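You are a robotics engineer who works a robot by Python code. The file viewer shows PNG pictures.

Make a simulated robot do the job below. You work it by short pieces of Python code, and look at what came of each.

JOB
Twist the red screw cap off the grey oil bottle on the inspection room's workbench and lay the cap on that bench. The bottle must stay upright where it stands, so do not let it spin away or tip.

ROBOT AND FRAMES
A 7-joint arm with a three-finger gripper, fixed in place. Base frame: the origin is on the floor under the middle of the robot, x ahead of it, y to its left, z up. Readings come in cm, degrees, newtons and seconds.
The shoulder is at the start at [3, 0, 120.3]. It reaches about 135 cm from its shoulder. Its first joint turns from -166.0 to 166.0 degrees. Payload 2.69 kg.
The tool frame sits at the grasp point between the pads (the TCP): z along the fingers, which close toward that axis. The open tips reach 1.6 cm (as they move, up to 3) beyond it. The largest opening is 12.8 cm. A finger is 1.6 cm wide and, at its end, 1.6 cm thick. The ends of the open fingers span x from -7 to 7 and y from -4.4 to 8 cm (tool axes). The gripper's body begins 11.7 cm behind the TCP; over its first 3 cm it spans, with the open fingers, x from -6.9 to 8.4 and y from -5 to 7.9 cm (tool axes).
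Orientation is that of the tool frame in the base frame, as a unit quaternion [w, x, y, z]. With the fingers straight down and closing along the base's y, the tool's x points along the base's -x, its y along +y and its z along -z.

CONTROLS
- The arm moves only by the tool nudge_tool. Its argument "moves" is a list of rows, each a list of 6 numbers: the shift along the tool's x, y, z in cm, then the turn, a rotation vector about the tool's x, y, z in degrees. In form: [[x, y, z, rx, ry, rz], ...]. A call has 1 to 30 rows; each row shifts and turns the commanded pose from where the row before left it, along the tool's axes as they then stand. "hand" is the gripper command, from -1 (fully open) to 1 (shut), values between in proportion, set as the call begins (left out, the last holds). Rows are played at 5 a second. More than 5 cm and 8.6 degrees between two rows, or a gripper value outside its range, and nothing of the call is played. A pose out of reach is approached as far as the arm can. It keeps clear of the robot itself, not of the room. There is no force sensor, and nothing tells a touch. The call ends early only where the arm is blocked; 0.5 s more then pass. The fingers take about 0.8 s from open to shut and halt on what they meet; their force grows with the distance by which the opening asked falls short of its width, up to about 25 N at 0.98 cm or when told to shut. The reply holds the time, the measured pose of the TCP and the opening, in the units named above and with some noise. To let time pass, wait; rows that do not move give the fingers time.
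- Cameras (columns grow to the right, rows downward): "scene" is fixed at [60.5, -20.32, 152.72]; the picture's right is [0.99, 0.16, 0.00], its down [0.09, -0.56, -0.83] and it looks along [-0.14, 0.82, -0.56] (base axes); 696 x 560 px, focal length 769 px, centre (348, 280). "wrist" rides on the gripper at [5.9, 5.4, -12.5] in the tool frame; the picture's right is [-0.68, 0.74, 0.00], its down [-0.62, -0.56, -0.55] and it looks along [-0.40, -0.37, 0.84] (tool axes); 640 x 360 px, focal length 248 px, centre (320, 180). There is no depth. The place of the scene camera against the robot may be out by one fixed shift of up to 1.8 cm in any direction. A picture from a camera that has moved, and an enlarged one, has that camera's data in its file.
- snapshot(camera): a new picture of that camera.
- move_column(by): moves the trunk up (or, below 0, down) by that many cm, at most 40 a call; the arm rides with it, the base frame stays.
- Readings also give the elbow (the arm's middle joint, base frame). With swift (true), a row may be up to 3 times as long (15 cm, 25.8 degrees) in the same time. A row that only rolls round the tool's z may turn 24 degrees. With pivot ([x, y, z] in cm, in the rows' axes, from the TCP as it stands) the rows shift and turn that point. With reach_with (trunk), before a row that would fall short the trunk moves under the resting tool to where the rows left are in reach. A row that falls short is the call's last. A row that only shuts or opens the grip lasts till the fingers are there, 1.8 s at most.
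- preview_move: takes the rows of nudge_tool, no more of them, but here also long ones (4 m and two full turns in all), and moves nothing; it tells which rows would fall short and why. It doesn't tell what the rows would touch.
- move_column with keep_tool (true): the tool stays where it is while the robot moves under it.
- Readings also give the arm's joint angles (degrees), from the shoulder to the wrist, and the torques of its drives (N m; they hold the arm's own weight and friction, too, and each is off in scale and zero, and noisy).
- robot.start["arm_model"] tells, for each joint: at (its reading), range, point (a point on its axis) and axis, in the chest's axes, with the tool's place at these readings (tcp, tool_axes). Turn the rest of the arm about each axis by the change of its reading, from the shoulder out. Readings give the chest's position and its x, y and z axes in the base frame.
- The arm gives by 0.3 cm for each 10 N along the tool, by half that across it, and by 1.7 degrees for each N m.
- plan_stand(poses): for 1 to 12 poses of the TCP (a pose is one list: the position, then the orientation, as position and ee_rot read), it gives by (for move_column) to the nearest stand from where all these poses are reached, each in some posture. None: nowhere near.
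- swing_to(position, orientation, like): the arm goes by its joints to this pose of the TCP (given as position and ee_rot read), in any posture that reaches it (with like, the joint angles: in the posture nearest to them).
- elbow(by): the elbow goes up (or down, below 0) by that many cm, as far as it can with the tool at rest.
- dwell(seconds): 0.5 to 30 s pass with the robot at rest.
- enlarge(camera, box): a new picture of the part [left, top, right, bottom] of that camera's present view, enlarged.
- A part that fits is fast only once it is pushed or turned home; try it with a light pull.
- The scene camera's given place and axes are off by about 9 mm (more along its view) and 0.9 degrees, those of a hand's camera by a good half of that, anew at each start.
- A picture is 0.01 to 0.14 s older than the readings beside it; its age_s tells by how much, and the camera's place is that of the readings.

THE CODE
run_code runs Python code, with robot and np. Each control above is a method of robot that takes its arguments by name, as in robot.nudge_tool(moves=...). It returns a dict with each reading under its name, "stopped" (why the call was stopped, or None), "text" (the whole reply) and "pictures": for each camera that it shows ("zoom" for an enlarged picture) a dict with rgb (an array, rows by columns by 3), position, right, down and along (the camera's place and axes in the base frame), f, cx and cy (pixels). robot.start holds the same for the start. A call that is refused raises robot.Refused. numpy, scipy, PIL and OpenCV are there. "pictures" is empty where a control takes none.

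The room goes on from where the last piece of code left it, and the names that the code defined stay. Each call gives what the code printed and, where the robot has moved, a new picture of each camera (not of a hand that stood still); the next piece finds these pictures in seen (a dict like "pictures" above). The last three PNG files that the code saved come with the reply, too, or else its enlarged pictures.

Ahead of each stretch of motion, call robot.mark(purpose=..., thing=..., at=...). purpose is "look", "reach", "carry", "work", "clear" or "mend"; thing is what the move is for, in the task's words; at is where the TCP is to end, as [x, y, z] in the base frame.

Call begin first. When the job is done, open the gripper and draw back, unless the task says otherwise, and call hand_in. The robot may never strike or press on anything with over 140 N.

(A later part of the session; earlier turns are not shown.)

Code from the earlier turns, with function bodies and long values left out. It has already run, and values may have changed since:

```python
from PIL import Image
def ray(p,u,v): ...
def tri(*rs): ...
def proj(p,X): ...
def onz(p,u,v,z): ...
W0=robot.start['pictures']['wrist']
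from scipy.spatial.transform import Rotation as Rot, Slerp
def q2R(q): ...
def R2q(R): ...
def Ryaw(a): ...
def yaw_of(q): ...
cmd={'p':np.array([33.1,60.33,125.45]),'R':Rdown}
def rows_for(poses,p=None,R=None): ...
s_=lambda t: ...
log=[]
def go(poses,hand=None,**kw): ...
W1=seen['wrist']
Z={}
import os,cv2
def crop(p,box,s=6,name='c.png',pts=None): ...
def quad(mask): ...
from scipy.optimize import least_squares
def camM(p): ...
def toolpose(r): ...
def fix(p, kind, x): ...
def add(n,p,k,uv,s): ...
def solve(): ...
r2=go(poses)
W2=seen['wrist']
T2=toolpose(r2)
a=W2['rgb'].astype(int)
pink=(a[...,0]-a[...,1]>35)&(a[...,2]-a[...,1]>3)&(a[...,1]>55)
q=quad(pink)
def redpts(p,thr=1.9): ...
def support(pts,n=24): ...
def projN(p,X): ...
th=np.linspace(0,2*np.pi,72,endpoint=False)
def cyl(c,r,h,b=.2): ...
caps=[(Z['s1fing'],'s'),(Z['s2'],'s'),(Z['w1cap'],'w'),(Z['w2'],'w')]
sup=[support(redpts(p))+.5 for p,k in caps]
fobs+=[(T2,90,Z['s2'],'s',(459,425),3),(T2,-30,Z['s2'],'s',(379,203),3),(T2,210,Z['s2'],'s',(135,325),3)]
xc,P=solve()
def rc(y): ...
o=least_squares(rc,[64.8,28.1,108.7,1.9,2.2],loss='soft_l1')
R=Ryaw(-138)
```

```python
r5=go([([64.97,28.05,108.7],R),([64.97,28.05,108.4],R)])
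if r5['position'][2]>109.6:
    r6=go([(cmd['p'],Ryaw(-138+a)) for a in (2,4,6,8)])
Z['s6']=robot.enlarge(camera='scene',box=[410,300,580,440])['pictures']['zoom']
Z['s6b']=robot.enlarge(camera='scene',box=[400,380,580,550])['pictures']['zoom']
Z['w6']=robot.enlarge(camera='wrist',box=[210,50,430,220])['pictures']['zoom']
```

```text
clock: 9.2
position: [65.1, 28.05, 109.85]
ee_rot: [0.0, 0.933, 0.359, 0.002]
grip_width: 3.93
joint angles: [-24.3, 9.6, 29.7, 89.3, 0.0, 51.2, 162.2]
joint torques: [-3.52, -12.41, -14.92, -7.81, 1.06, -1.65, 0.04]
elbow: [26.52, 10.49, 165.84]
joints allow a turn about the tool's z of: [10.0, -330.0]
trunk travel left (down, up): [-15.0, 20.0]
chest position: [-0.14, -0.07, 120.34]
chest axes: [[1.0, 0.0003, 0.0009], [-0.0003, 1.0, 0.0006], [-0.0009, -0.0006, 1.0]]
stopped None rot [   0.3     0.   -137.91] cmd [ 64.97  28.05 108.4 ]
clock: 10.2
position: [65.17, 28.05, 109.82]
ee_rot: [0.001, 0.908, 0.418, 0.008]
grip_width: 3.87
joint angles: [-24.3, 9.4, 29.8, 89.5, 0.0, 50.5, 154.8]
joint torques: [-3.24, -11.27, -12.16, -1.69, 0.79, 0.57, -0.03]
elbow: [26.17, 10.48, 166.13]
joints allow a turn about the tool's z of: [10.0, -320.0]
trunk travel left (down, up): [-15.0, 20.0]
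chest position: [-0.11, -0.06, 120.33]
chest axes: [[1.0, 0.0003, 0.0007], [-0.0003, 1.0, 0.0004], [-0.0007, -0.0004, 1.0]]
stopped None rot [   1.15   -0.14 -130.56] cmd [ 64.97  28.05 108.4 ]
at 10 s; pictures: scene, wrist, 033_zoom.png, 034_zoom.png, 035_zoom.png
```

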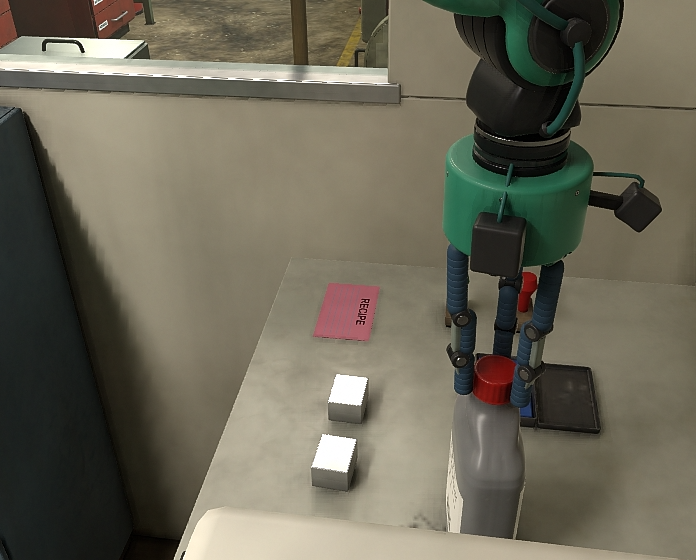

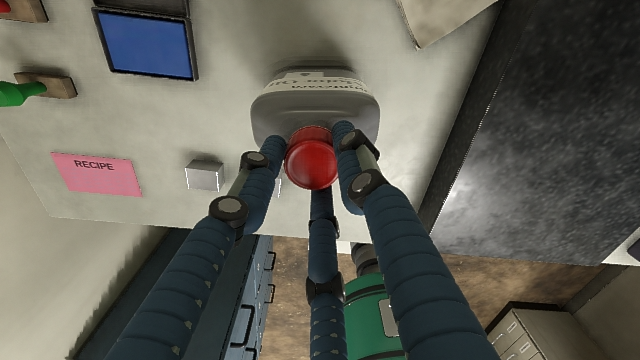

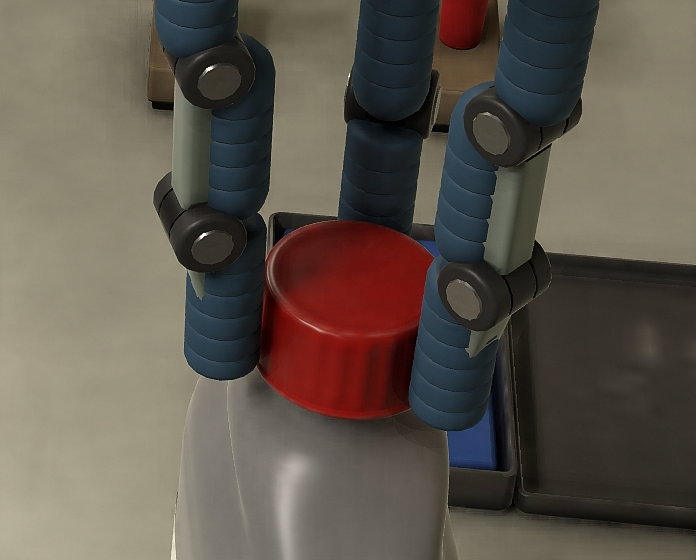

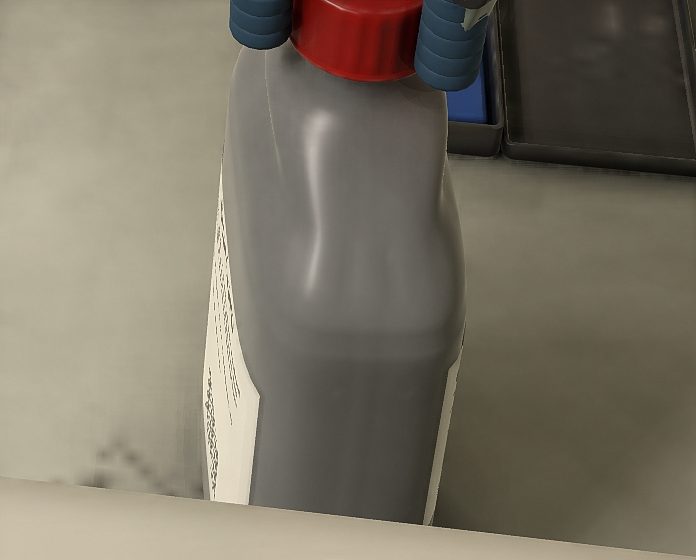

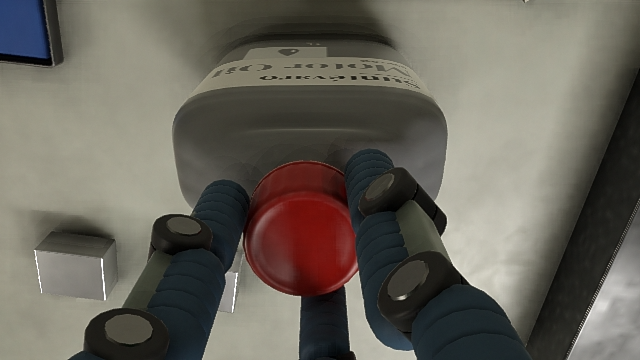

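```python
S6=seen['scene'];W6=seen['wrist']
r=robot.snapshot(camera='scene');print(r.keys());print(r['text'])
r=robot.preview_move(moves=[[0,0,0,0,0,0]]);print(r.keys());print(r['text'])
print(open('now.json').read()[:1500])
```

```text
dict_keys(['stopped', 'text', 'taken', 'pictures'])
taken
dict_keys(['stopped', 'text', 'every row is in reach', 'pictures'])
every row is in reach
{"scene": "pics/036_scene", "wrist": "pics/036_wrist"}
at 10 s; pictures: scene, wrist
```

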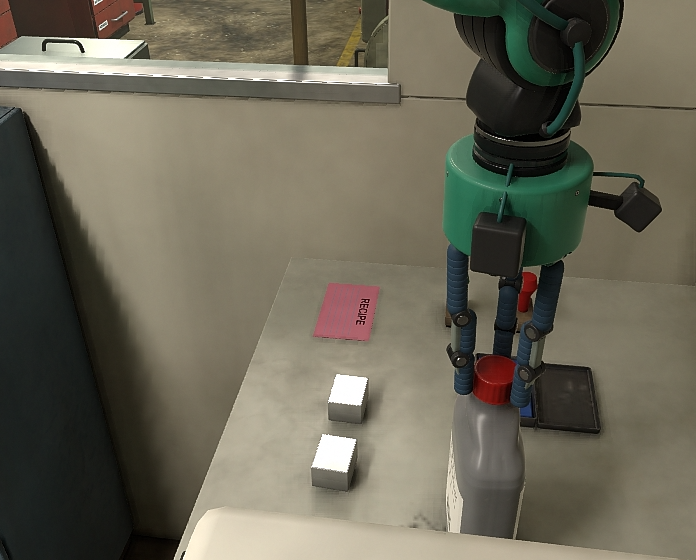

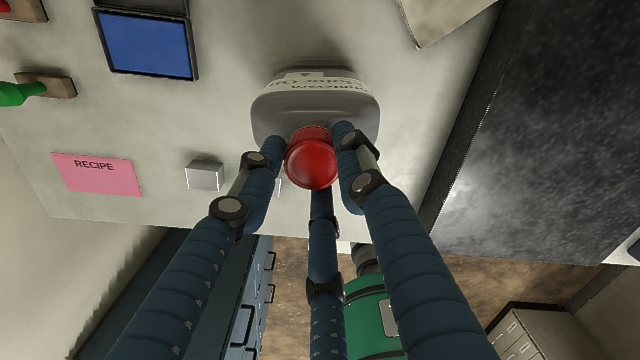

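```python
from scipy.ndimage import map_coordinates, gaussian_filter
def edgefit(p,a,b,sign,w=6,n=40):
    g=gaussian_filter(p['rgb'].astype(float).mean(2),1.0)
    a=np.array(a,float);b=np.array(b,float);d=(b-a)/np.linalg.norm(b-a);nn=np.array([d[1],-d[0]])
    s=np.linspace(-w,w,12*w+1);pts=[]
    for t in np.linspace(0,1,n):
        c=a+(b-a)*t;q=c+s[:,None]*nn
        v=map_coordinates(g,[q[:,1]-.5,q[:,0]-.5],order=3,prefilter=False);dv=sign*np.gradient(v)
        k=np.argmax(dv);sel=slice(max(k-9,0),k+10);ww=np.clip(dv[sel],0,None)**2
        pts.append(c+nn*(ww@s[sel])/ww.sum())
    pts=np.array(pts);mu=pts.mean(0);u,sv,vt=np.linalg.svd(pts-mu);d2=vt[0]*np.sign(vt[0]@d);L=np.linalg.norm(b-a)/2
    return mu-d2*L,mu+d2*L,sv[1]/np.sqrt(n)
def lean(p,kind,a,b,sign):
    A,B,e=edgefit(p,a,b,sign);q=fix(p,kind,xc)
    n=np.cross(ray(q,*A)[1],ray(q,*B)[1]);n/=np.linalg.norm(n);n*=np.sign(n[0])
    return np.round(A,1),np.round(B,1),round(e,2),np.round(n,3),'lean+x deg',round(float(np.degrees(-n[2])),2)
print(lean(Z['s3b'],'s',(225,392),(217,494),-1));print(lean(Z['s3b'],'s',(411,384),(393,514),1))
print(lean(Z['s6b'],'s',(259,402),(250,498),-1));print(lean(Z['s6b'],'s',(446,378),(426,518),1))
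for r in log[1:]:
    print(r['clock'],r['position'],np.round(np.degrees(q2R(r['ee_rot']).apply([0,0,1])[:2]),2),r['joint angles'],r['joint torques'])
Z['w6b']=robot.enlarge(camera='wrist',box=[255,50,375,118])['pictures']['zoom']
Image.fromarray(np.vstack([Z['w3']['rgb'][:200],Z['w6']['rgb'][:200]])).resize((1280,800),Image.BICUBIC).save('cmp.png')
```

```text
(array([225.7, 392.1]), array([216. , 493.9]), np.float64(0.08), array([ 0.999, -0.032, -0.002]), 'lean+x deg', 0.12)
(array([411.6, 384.1]), array([391.2, 513.7]), np.float64(0.06), array([ 0.991, -0.136, -0.002]), 'lean+x deg', 0.13)
(array([259.2, 402. ]), array([249. , 497.9]), np.float64(0.07), array([ 0.999, -0.051, -0.001]), 'lean+x deg', 0.08)
(array([447.4, 378.2]), array([423.9, 517.7]), np.float64(0.06), array([ 0.988, -0.154, -0.002]), 'lean+x deg', 0.09)
6.1 [64.78, 28.2, 110.29] [0. 0.] [-24.4, 9.0, 29.5, 89.7, 0.2, 51.7, 162.1] [-0.6, -27.12, -26.31, -19.94, 0.2, -0.34, -0.06]
6.7 [64.89, 28.06, 109.81] [-0.08  0.21] [-24.3, 9.3, 29.7, 89.6, 0.3, 51.4, 161.9] [-0.68, -26.11, -27.13, -18.92, 0.04, -0.36, -0.06]
7.9 [64.95, 28.04, 109.83] [-0.08  0.21] [-24.3, 9.4, 29.7, 89.6, 0.2, 51.4, 161.9] [-1.3, -25.96, -26.21, -19.7, 0.23, -0.23, -0.02]
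8.5 [64.98, 28.05, 109.83] [-0.08  0.21] [-24.3, 9.5, 29.6, 89.4, 0.1, 51.4, 162.0] [-1.6, -19.04, -19.7, -12.61, 0.33, -1.37, 0.1]
9.2 [65.1, 28.05, 109.85] [0.21 0.08] [-24.3, 9.6, 29.7, 89.3, 0.0, 51.2, 162.2] [-3.52, -12.41, -14.92, -7.81, 1.06, -1.65, 0.04]
10.2 [65.17, 28.05, 109.82] [0.88 0.28] [-24.3, 9.4, 29.8, 89.5, 0.0, 50.5, 154.8] [-3.24, -11.27, -12.16, -1.69, 0.79, 0.57, -0.03]
at 10 s; pictures: cmp.png
```

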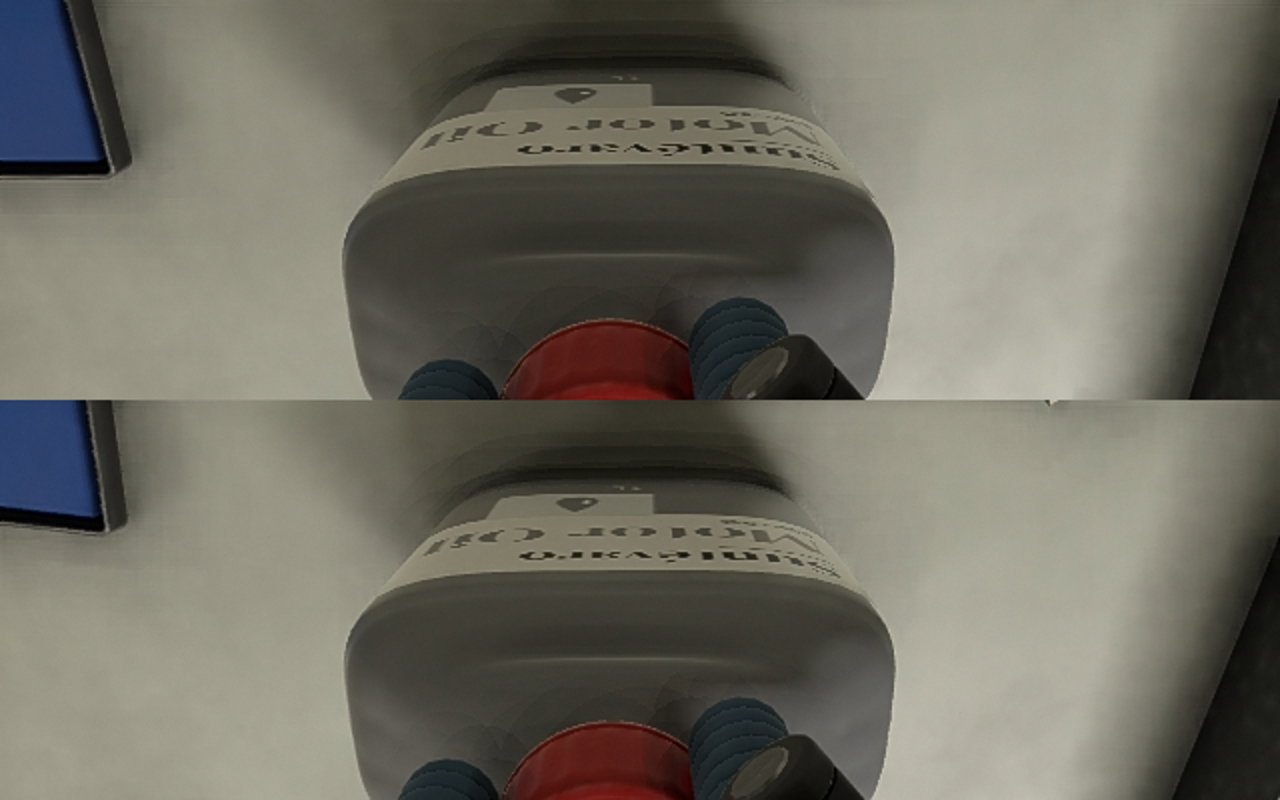

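```python
def show(r):
    print(r['clock'],r['position'],'tilt',np.round(np.degrees(q2R(r['ee_rot']).apply([0,0,1])[:2]),2),'yaw',round(yaw_of(r['ee_rot'])[2],2),r['grip_width'],r['joint angles'],r['joint torques'],r['chest axes'][2])
r=robot.dwell(seconds=0.5);log.append(r);show(r)
print(Z['w6b']['rgb'].shape)
Image.fromarray(Z['w6b']['rgb']).save('a.png')
```

```text
10.7 [65.16, 28.06, 109.82] tilt [0.98 0.33] yaw -130.45 3.87 [-24.3, 9.3, 29.8, 89.5, -0.1, 50.4, 154.8] [-2.91, -10.98, -11.64, -2.34, 0.75, 0.28, -0.33] [-0.0007, -0.0004, 1.0]
(360, 640, 3)
at 11 s; pictures: scene, wrist, a.png
```

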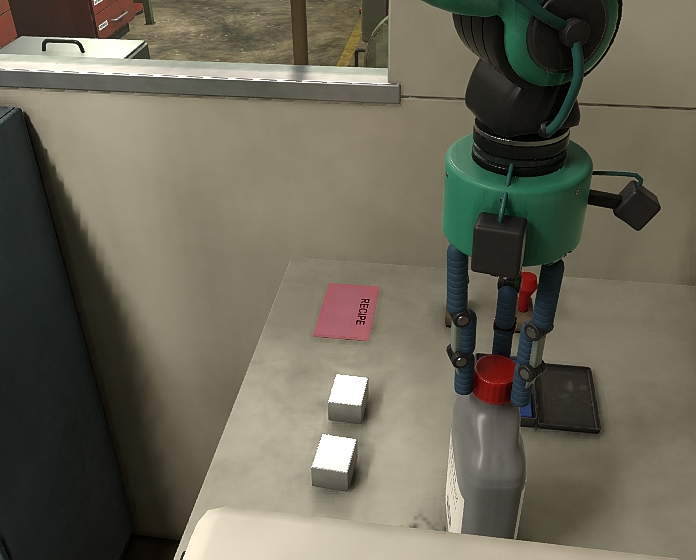

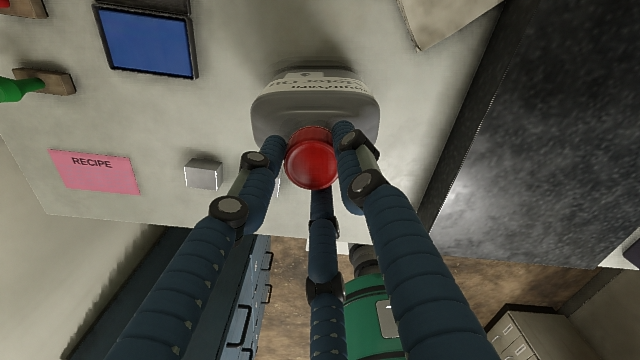

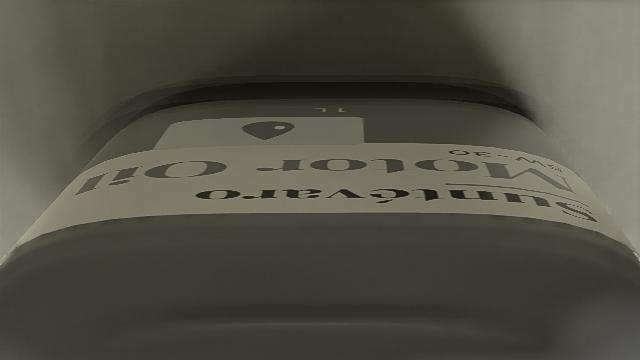

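```python
rad=np.array([61.97,28.05,0]);rad/=np.linalg.norm(rad);tan=np.array([-rad[1],rad[0],0])
def Rt(yaw,tr=0.,tt=0.):
    # tool tip leaning by tr degrees outward and tt degrees tangentially
    v=rad*tr+tan*tt
    return Rot.from_rotvec(np.cross([0,0,-1],v),degrees=True)*Ryaw(yaw)
def seg(p1,R1,n):
    p0,R0=cmd['p'].copy(),cmd['R'];d=(R0.inv()*R1).as_rotvec()
    return [(p0+(np.array(p1)-p0)*t,R0*Rot.from_rotvec(d*t)) for t in np.linspace(0,1,n+1)[1:]]
def go(poses,hand=None,**kw):
    rows=rows_for(poses)
    if hand is not None: kw['hand']=hand
    r=robot.nudge_tool(moves=rows,**kw)
    if r['stopped'] is None:
        cmd['p']=np.array(poses[-1][0],float);cmd['R']=poses[-1][1]
    else: print('STOPPED',r['text'])
    log.append(r);show(r)
    return r
def labelslope():
    p=robot.enlarge(camera='wrist',box=[255,50,375,118])['pictures']['zoom']
    return slope_of(p),p
def slope_of(p):
    g=gaussian_filter(p['rgb'].astype(float).mean(2),1.5);xs=np.arange(130,520,6);ys=[]
    for x in xs:
        col=g[150:320,x];d=-np.gradient(col);k=np.where(d>0.55*d.max())[0].max()
        k=max(k-5,0)+np.argmax(d[max(k-5,0):k+2]);ys.append(150+k)
    c=np.polyfit(xs-320,ys,2);return round(float(np.degrees(np.arctan(c[1]))),2),round(float(c[2]),1)
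print('before',slope_of(Z['w6b']),labelslope()[0])
p=np.array([65.07,28.05,107.3])-0.08*rad
r=go(seg(p,Rt(-130,-1.9),4))
if r['stopped'] is None and r['position'][2]>109.55:
    r=go(seg(p,Rt(-126,-1.9),3)+[(p,Rt(-126,-1.9))])
s,Z['w7b']=labelslope();print('after',s)
Z['s7']=robot.enlarge(camera='scene',box=[410,300,580,440])['pictures']['zoom']
Z['s7b']=robot.enlarge(camera='scene',box=[400,380,580,550])['pictures']['zoom']
```

```text
before (-0.25, 211.9) (-0.15, 212.7)
11.9 [65.32, 28.06, 109.67] tilt [-0.94 -0.69] yaw -130.2 3.87 [-24.4, 10.8, 29.2, 88.2, -0.3, 52.9, 154.8] [-1.02, -2.44, -4.19, 5.91, 0.14, -0.63, 0.0] [-0.0013, -0.0005, 1.0]
12.7 [65.29, 28.06, 109.63] tilt [-0.87 -0.56] yaw -126.87 3.87 [-24.4, 10.8, 29.3, 88.3, -0.3, 52.8, 151.5] [-1.25, -2.8, -4.12, 6.77, 0.08, 0.21, -0.48] [-0.0013, -0.0005, 1.0]
after (2.98, 202.9)
at 13 s; pictures: scene, wrist, 046_zoom.png, 047_zoom.png, 048_zoom.png
```

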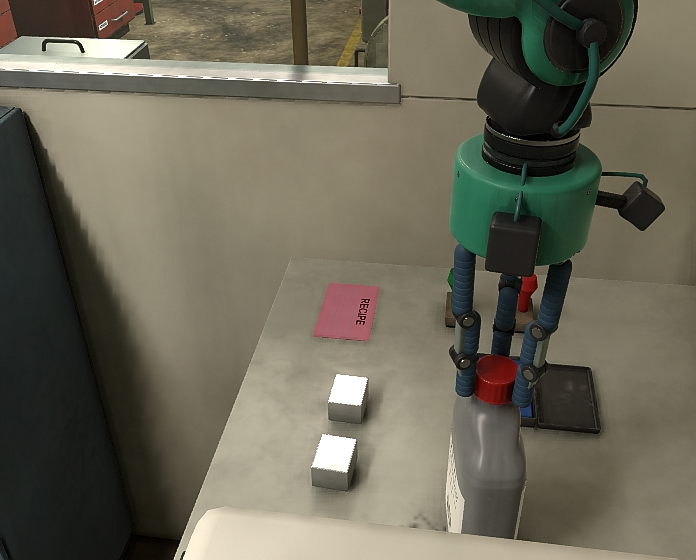

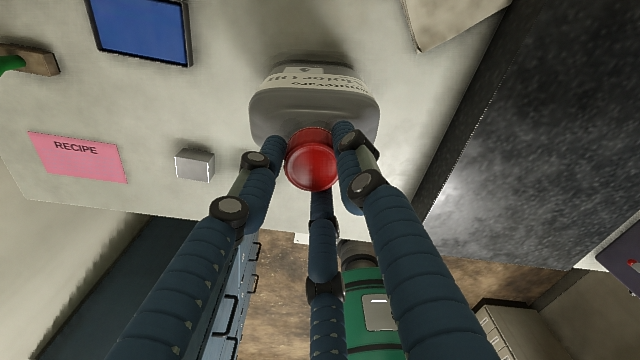

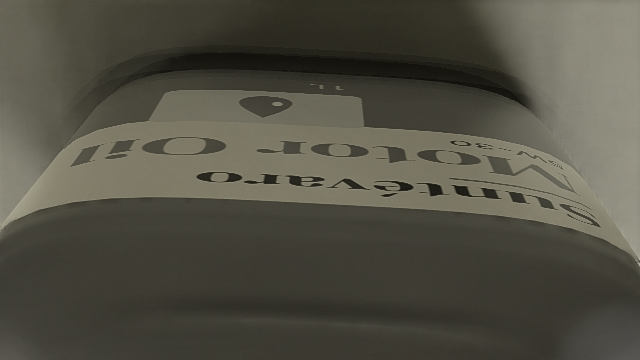

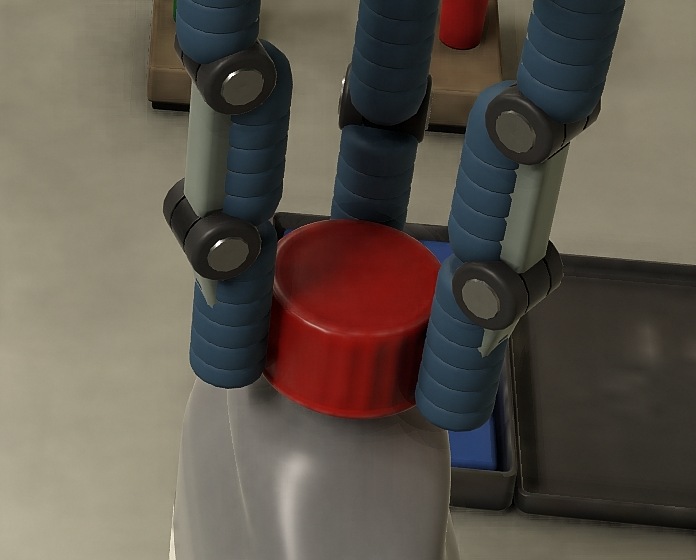

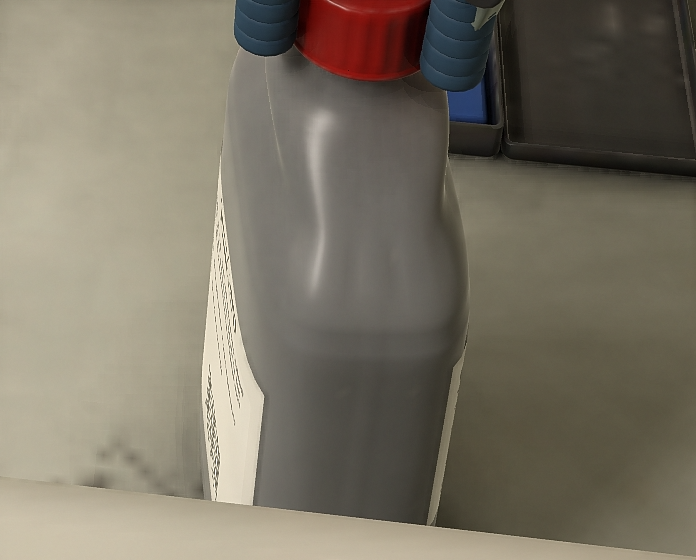

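```python
Z['w7']=robot.enlarge(camera='wrist',box=[260,110,366,200])['pictures']['zoom']
p=np.array([65.0,28.03,107.3])
r=go(seg(p,Rt(-111,-1.2,0.1),5))
Z['w8']=robot.enlarge(camera='wrist',box=[260,110,366,200])['pictures']['zoom']
Z['s8']=robot.enlarge(camera='scene',box=[410,300,580,440])['pictures']['zoom']
Z['s8b']=robot.enlarge(camera='scene',box=[400,380,580,550])['pictures']['zoom']
def br(a,g=1.8): return np.clip(a.astype(float)*g,0,255).astype(np.uint8)
Image.fromarray(br(np.hstack([Z['w7']['rgb'],Z['w8']['rgb']]))).save('a.png')
Image.fromarray(br(np.hstack([Z['s7']['rgb'],Z['s8']['rgb']]),1.4)).save('b.png')
Image.fromarray(np.hstack([Z['s7b']['rgb'],Z['s8b']['rgb']])).save('c.png')
```

```text
14.2 [65.2, 28.13, 109.56] tilt [-0.47 -0.32] yaw -111.51 3.87 [-24.3, 10.6, 29.4, 88.5, -0.1, 52.2, 135.8] [-2.97, -3.95, -6.17, 4.62, 1.09, -0.88, -0.19] [-0.0012, -0.0007, 1.0]
at 14 s; pictures: scene, wrist, a.png, b.png, c.png
```

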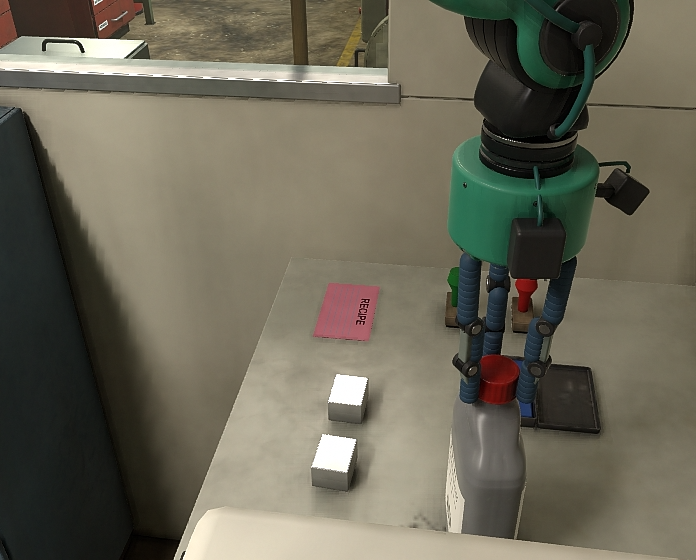

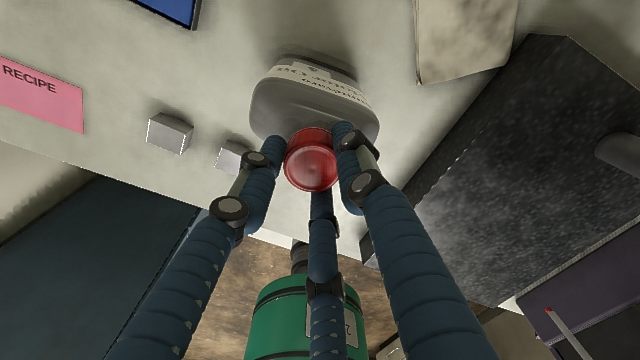

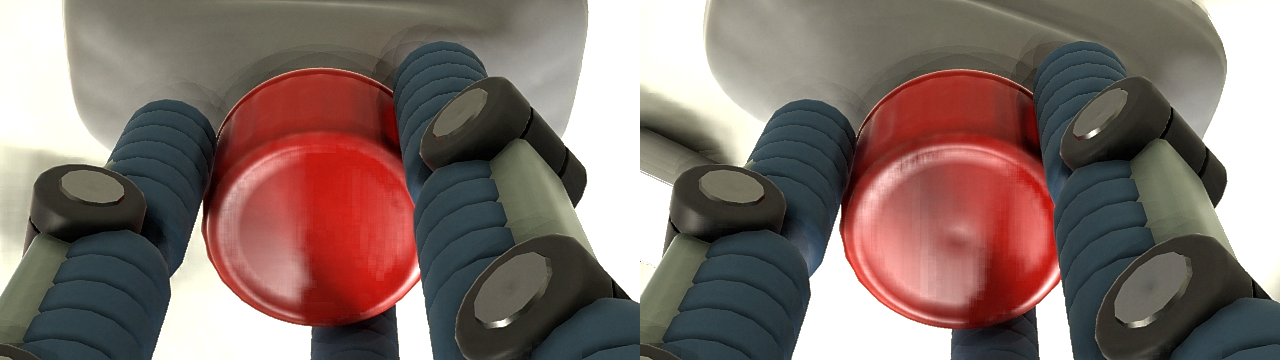

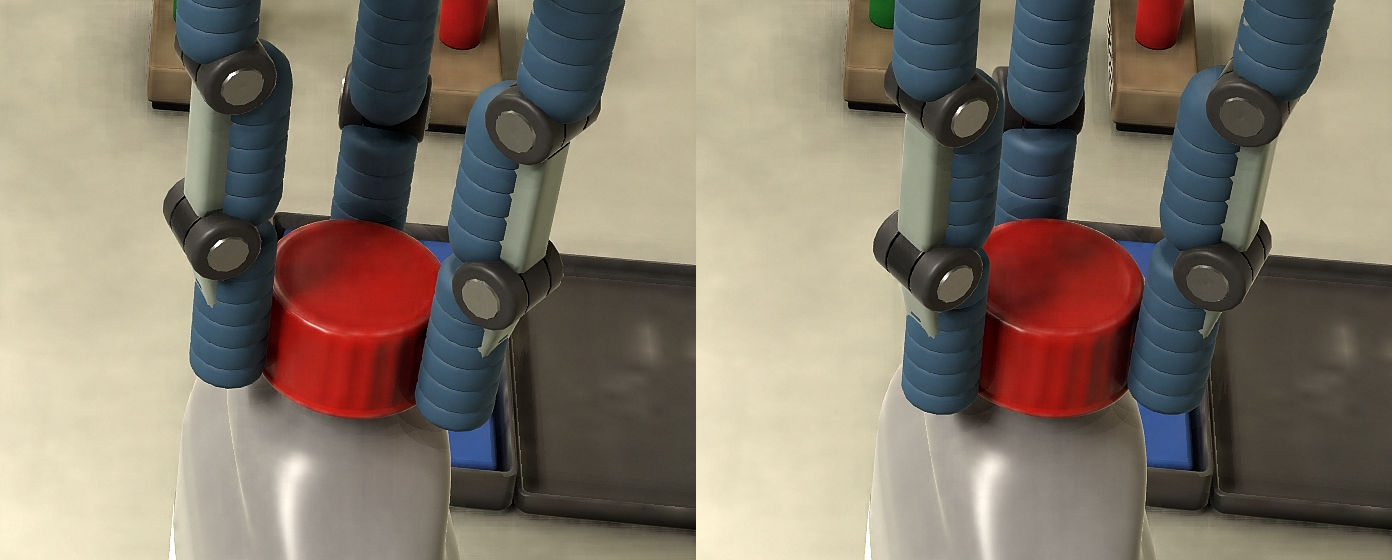

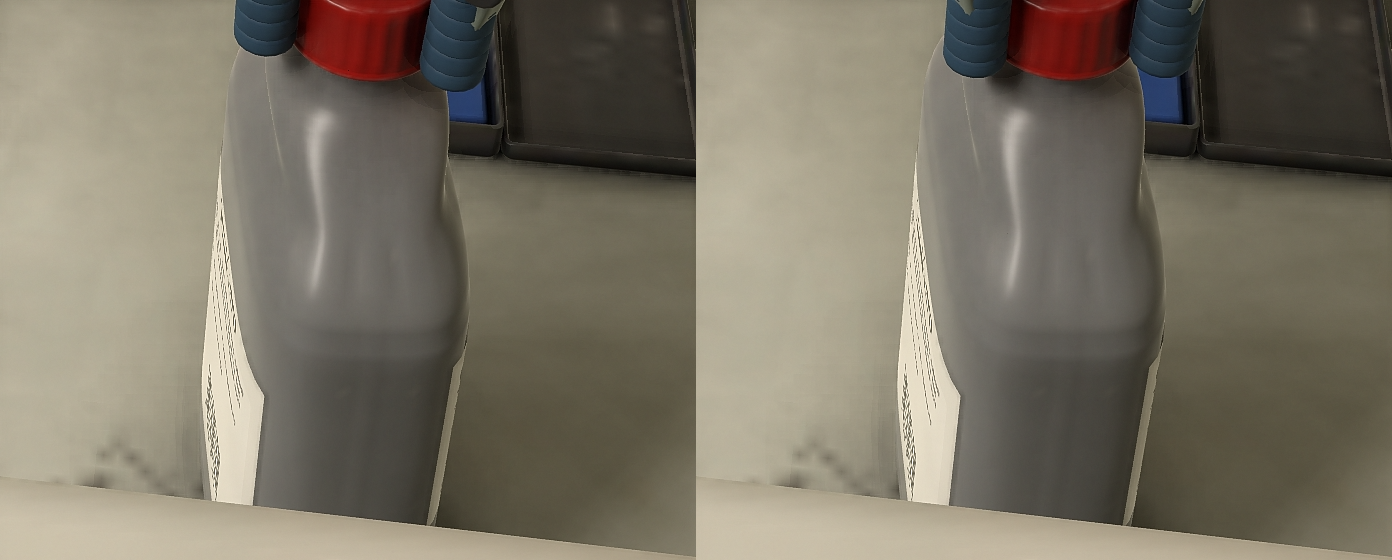

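```python
def bottle_px():
    p=robot.enlarge(camera='scene',box=[400,380,580,550])['pictures']['zoom']
    g=gaussian_filter(p['rgb'].astype(float).mean(2),1.0)
    out=[]
    for y in (420,480):
        d=-np.gradient(g[y-2:y+3].mean(0));out.append(int(200+np.argmax(d[200:340])))
    return out,p
print(bottle_px()[0])
poses=seg([65.03,28.0,107.4],Rt(-91,-0.8),2)
save=dict(cmd);cmd['p'],cmd['R']=poses[-1]
poses+=seg([65.1,28.04,108.1],Rt(-51,-0.7),5);cmd.update(save)
poses=seg([65.03,28.0,107.4],Rt(-91,-0.8),3)+poses[2:]
r=go(poses)
b,Z['s9b']=bottle_px();print(b)
Z['s9']=robot.enlarge(camera='scene',box=[410,300,580,440])['pictures']['zoom']
Z['w9']=robot.enlarge(camera='wrist',box=[260,110,366,200])['pictures']['zoom']
```

```text
[261, 255]
16.1 [65.22, 28.1, 109.6] tilt [ 0.   -0.26] yaw -51.34 3.87 [-24.4, 10.2, 29.5, 88.9, -0.3, 51.6, 75.9] [-0.76, -12.17, -11.6, -2.73, -0.15, -0.3, 0.06] [-0.0008, -0.0003, 1.0]
[262, 255]
at 16 s; pictures: scene, wrist, 058_zoom.png, 059_zoom.png, 060_zoom.png
```

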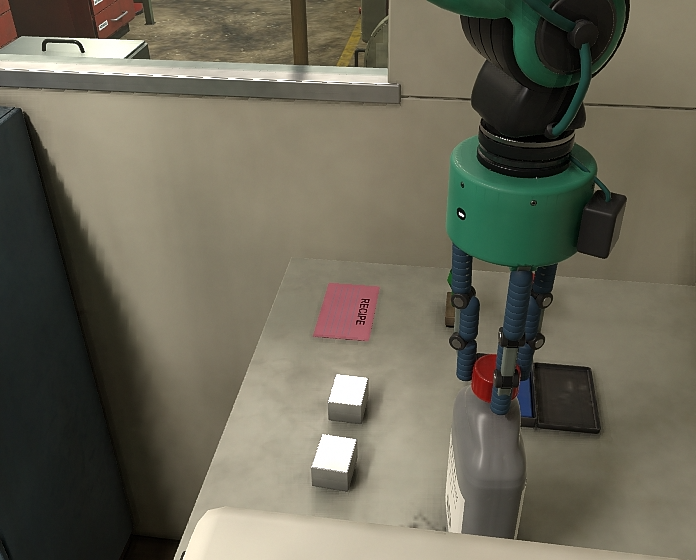

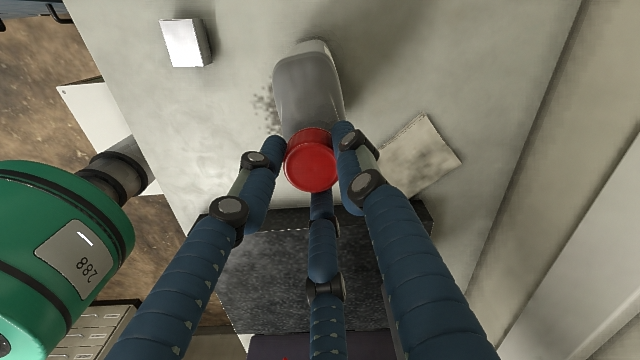

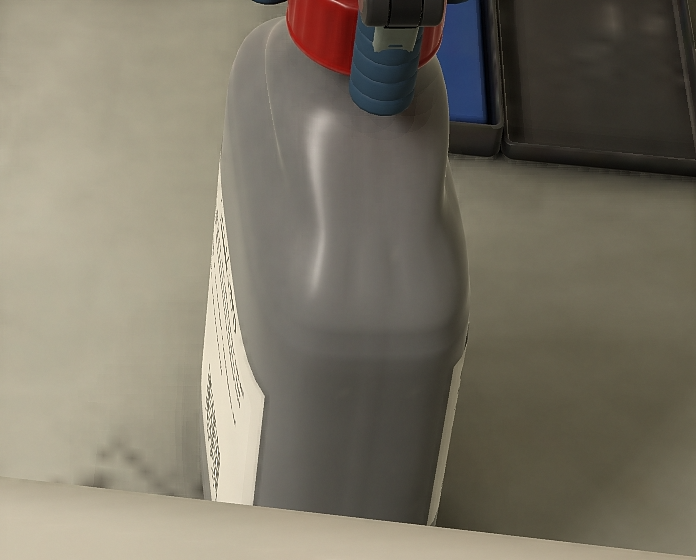

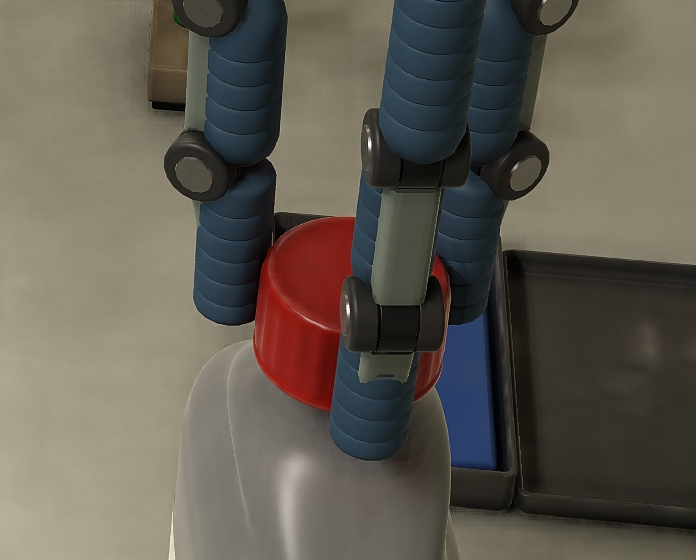

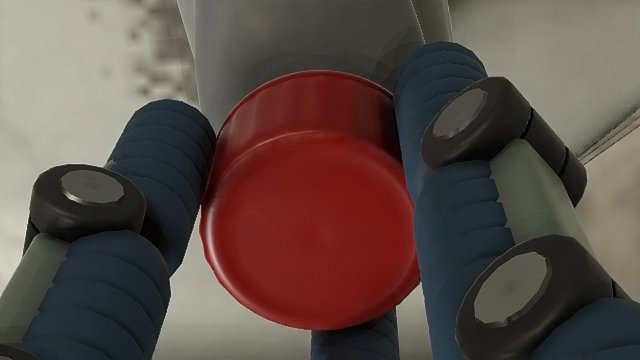

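```python
_rf=rows_for
def rows_for(poses,p=None,R=None): return [[round(x,5)+0.0 for x in r] for r in _rf(poses,p,R)]
def captop():
    p=robot.enlarge(camera='scene',box=[410,300,580,440])['pictures']['zoom'];q=redpts(p)
    return (q.min(0),q.max(0)),p
print([ (redpts(Z[k]).min(0),redpts(Z[k]).max(0)) for k in ('s2','s6','s8','s9')])
p=np.array([65.17,28.08,109.1])
poses=seg(p,Ryaw(-19),4)+[(p,Ryaw(a)) for a in np.arange(-5,80,14)]
r=go(poses)
b,Z['s10b']=bottle_px();print(b)
c,Z['s10']=captop();print(c)
```

```text
[(array([238.5, 222.5]), array([432.5, 420.5])), (array([258.5, 221.5]), array([433.5, 419.5])), (array([282.5, 218.5]), array([447.5, 417.5])), (array([253.5, 217.5]), array([354.5, 411.5]))]
18.6 [65.33, 28.19, 109.66] tilt [0.03 0.32] yaw 79.04 3.87 [-24.2, 9.9, 29.5, 89.2, 0.2, 51.2, -54.9] [-1.76, -19.61, -19.66, -11.09, 0.26, 0.05, -0.09] [-0.0003, -0.0002, 1.0]
[262, 255]
(array([253.5, 211.5]), array([380.5, 409.5]))
at 19 s; pictures: scene, wrist, 063_zoom.png, 064_zoom.png
```

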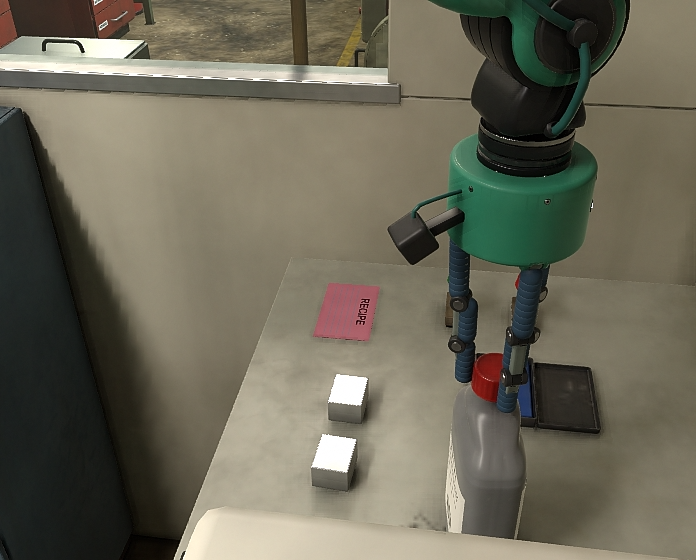

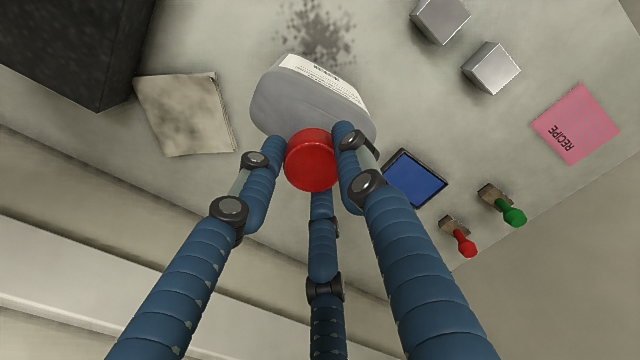

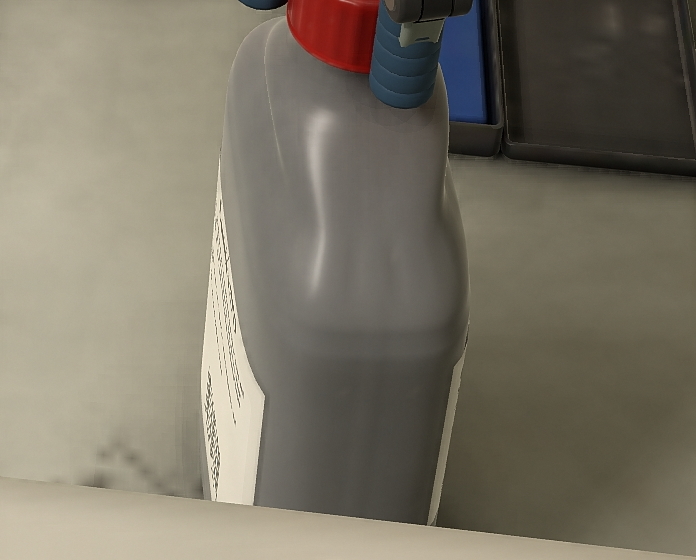

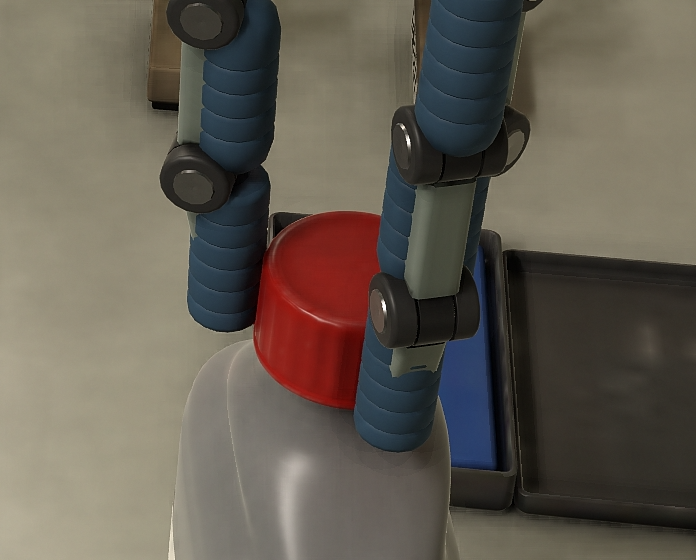

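```python
p=np.array([65.25,28.12,109.5])
poses=seg(p,Ryaw(103),3)+[(p,Ryaw(a)) for a in np.arange(117.5,191,14.5)]
r=go(poses);print([l for l in r['text'].split('\n') if 'allow' in l])
b,Z['s11b']=bottle_px();print(b)
c,Z['s11']=captop();print(c)
Z['w11']=robot.enlarge(camera='wrist',box=[260,110,366,200])['pictures']['zoom']
```

```text
20.8 [65.25, 28.12, 109.84] tilt [0.1  0.12] yaw -170.13 3.87 [-24.3, 9.9, 29.3, 89.2, 0.1, 51.5, -165.7] [0.11, -23.77, -23.46, -15.22, 0.1, -0.12, 0.0] [-0.0001, 0.0001, 1.0]
["joints allow a turn about the tool's z of: [330.0, 0.0]"]
[263, 256]
(array([253.5, 208.5]), array([355.5, 403.5]))
at 21 s; pictures: scene, wrist, 067_zoom.png, 068_zoom.png, 069_zoom.png
```

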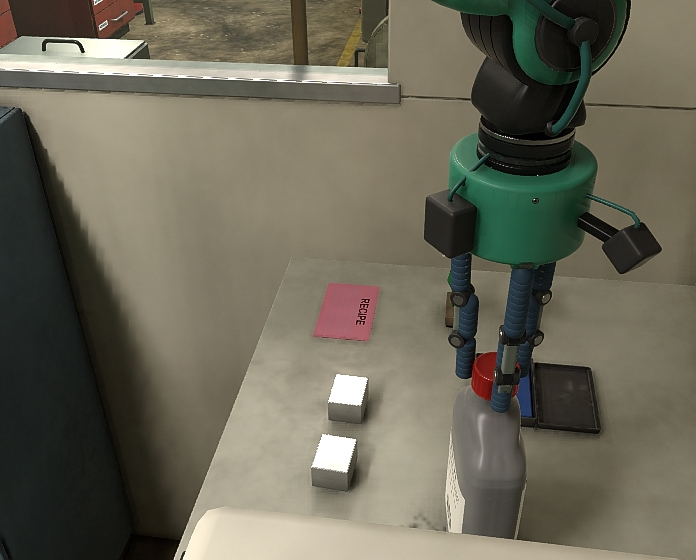

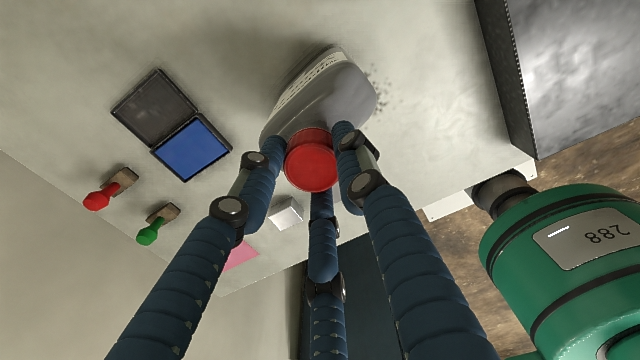

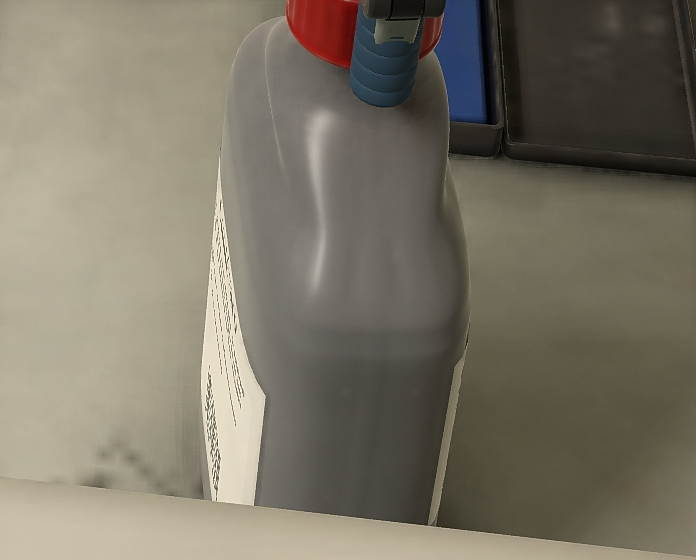

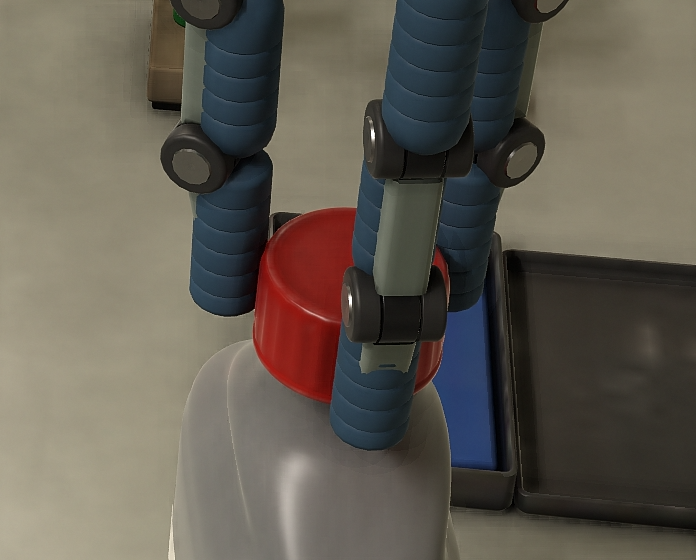

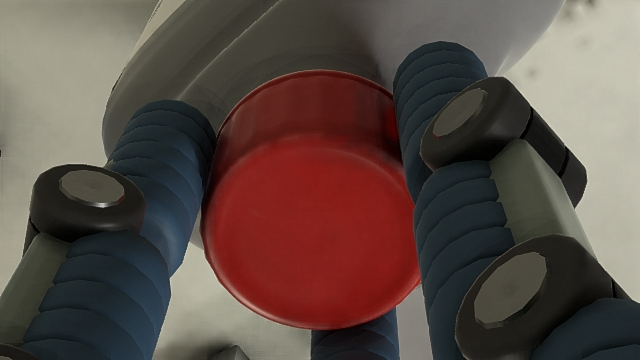

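```python
r=go([([65.25,28.12,110.2],cmd['R'])])
b,Z['s12b']=bottle_px();print(b)
c,Z['s12']=captop();print(c)
```

```text
21.5 [65.13, 28.17, 110.23] tilt [0.11 0.01] yaw -170.13 3.87 [-24.3, 9.7, 29.2, 89.3, 0.1, 51.9, -165.6] [-0.34, -26.54, -27.28, -19.69, 0.23, -0.17, -0.05] [0.0003, 0.0001, 1.0]
[262, 256]
(array([250.5, 193.5]), array([353.5, 389.5]))
at 21 s; pictures: scene, wrist, 072_zoom.png, 073_zoom.png
```

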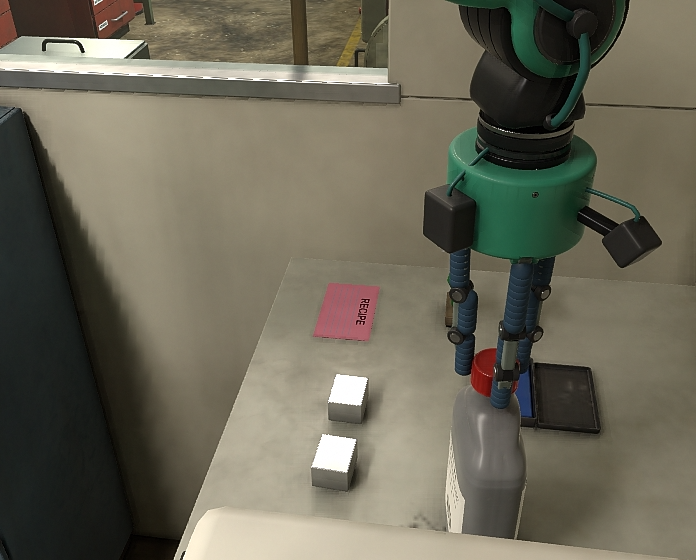

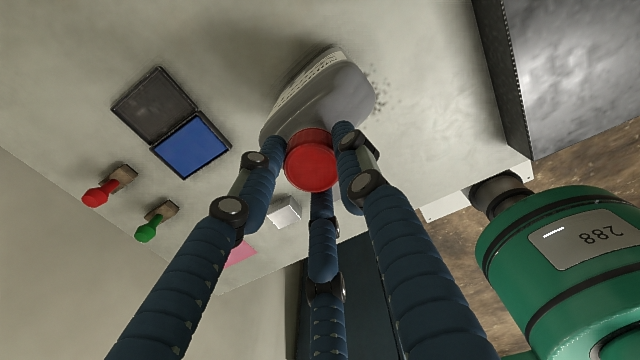

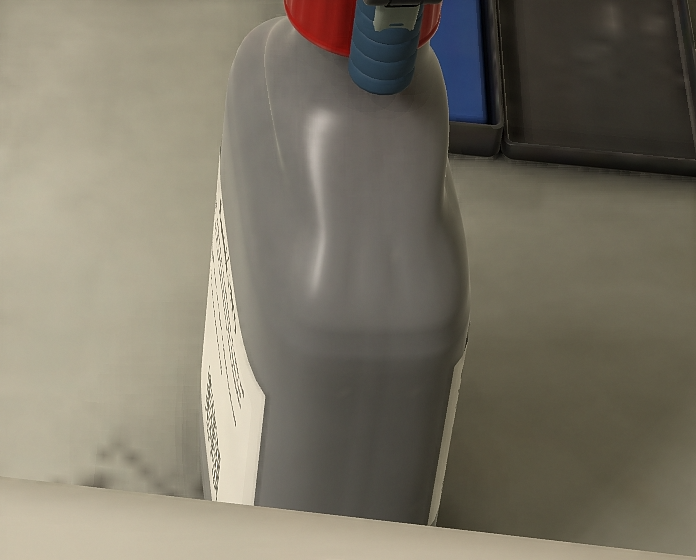

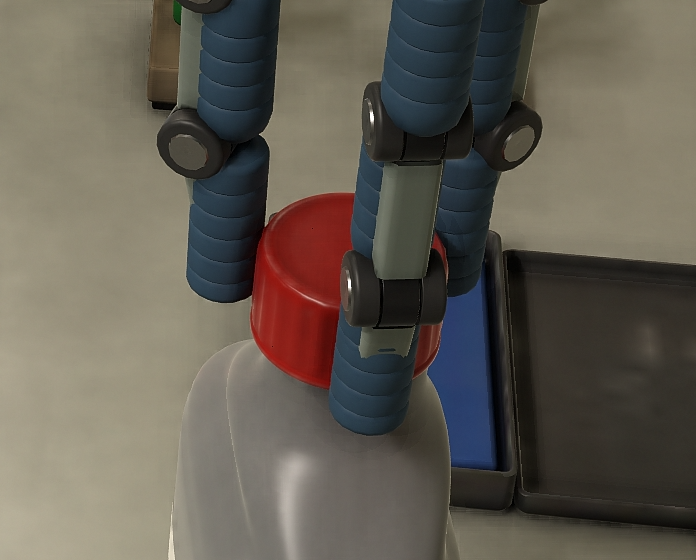

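```python
W12=seen['wrist'];w=fix(W12,'w',xc)
print('ruby',tri(ray(fix(W0,'w',xc),191,316),ray(fix(W1,'w',xc),627,154)))
print('granite foot',[np.round(onz(fix(W2,'w',xc),*uv,86.06),1) for uv in ((431,199),(484,0))])
print('granite top',tri(ray(fix(W0,'w',xc),194,241),ray(fix(W2,'w',xc),441,235)))
R=cmd['R']
way=[(65.2,28.14,111.2),(65.2,28.14,112.7),(64.6,27.9,114.0),(62.3,27.0,114.6),(59,25.6,114.4),(55.6,24.2,113.2),(52.8,23.1,110.8),(51,22.4,107.4),(50.2,22.1,103.4),(50,22,99.4),(50,22,95.8),(50,22,93),(50,22,91.4),(50,22,90.6)]
poses=[(np.array(p,float),R) for p in way]
print(robot.preview_move(moves=rows_for(poses))['text'])
a=np.array(W12['rgb']).copy()
for rr in (2,5):
    q=projN(w,np.c_[50+rr*np.cos(th),22+rr*np.sin(th),np.full(72,86.06)])
    cv2.polylines(a,[q.astype(np.int32)],True,(255,255,0),1)
Image.fromarray(a).resize((1280,720)).save('a.png')
```

```text
ruby (array([ 55.96806674, -13.27826601,  99.32273569]), [1.9254213551092094, 1.9254213551092045])
granite foot [array([45. ,  7.4, 86.1]), array([74.7,  8.4, 86.1])]
granite top (array([41.37524982,  7.09864526, 91.13983771]), [0.4700342298952476, 0.4700342298952536])
every row is in reach
at 21 s; pictures: scene, wrist, a.png
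```

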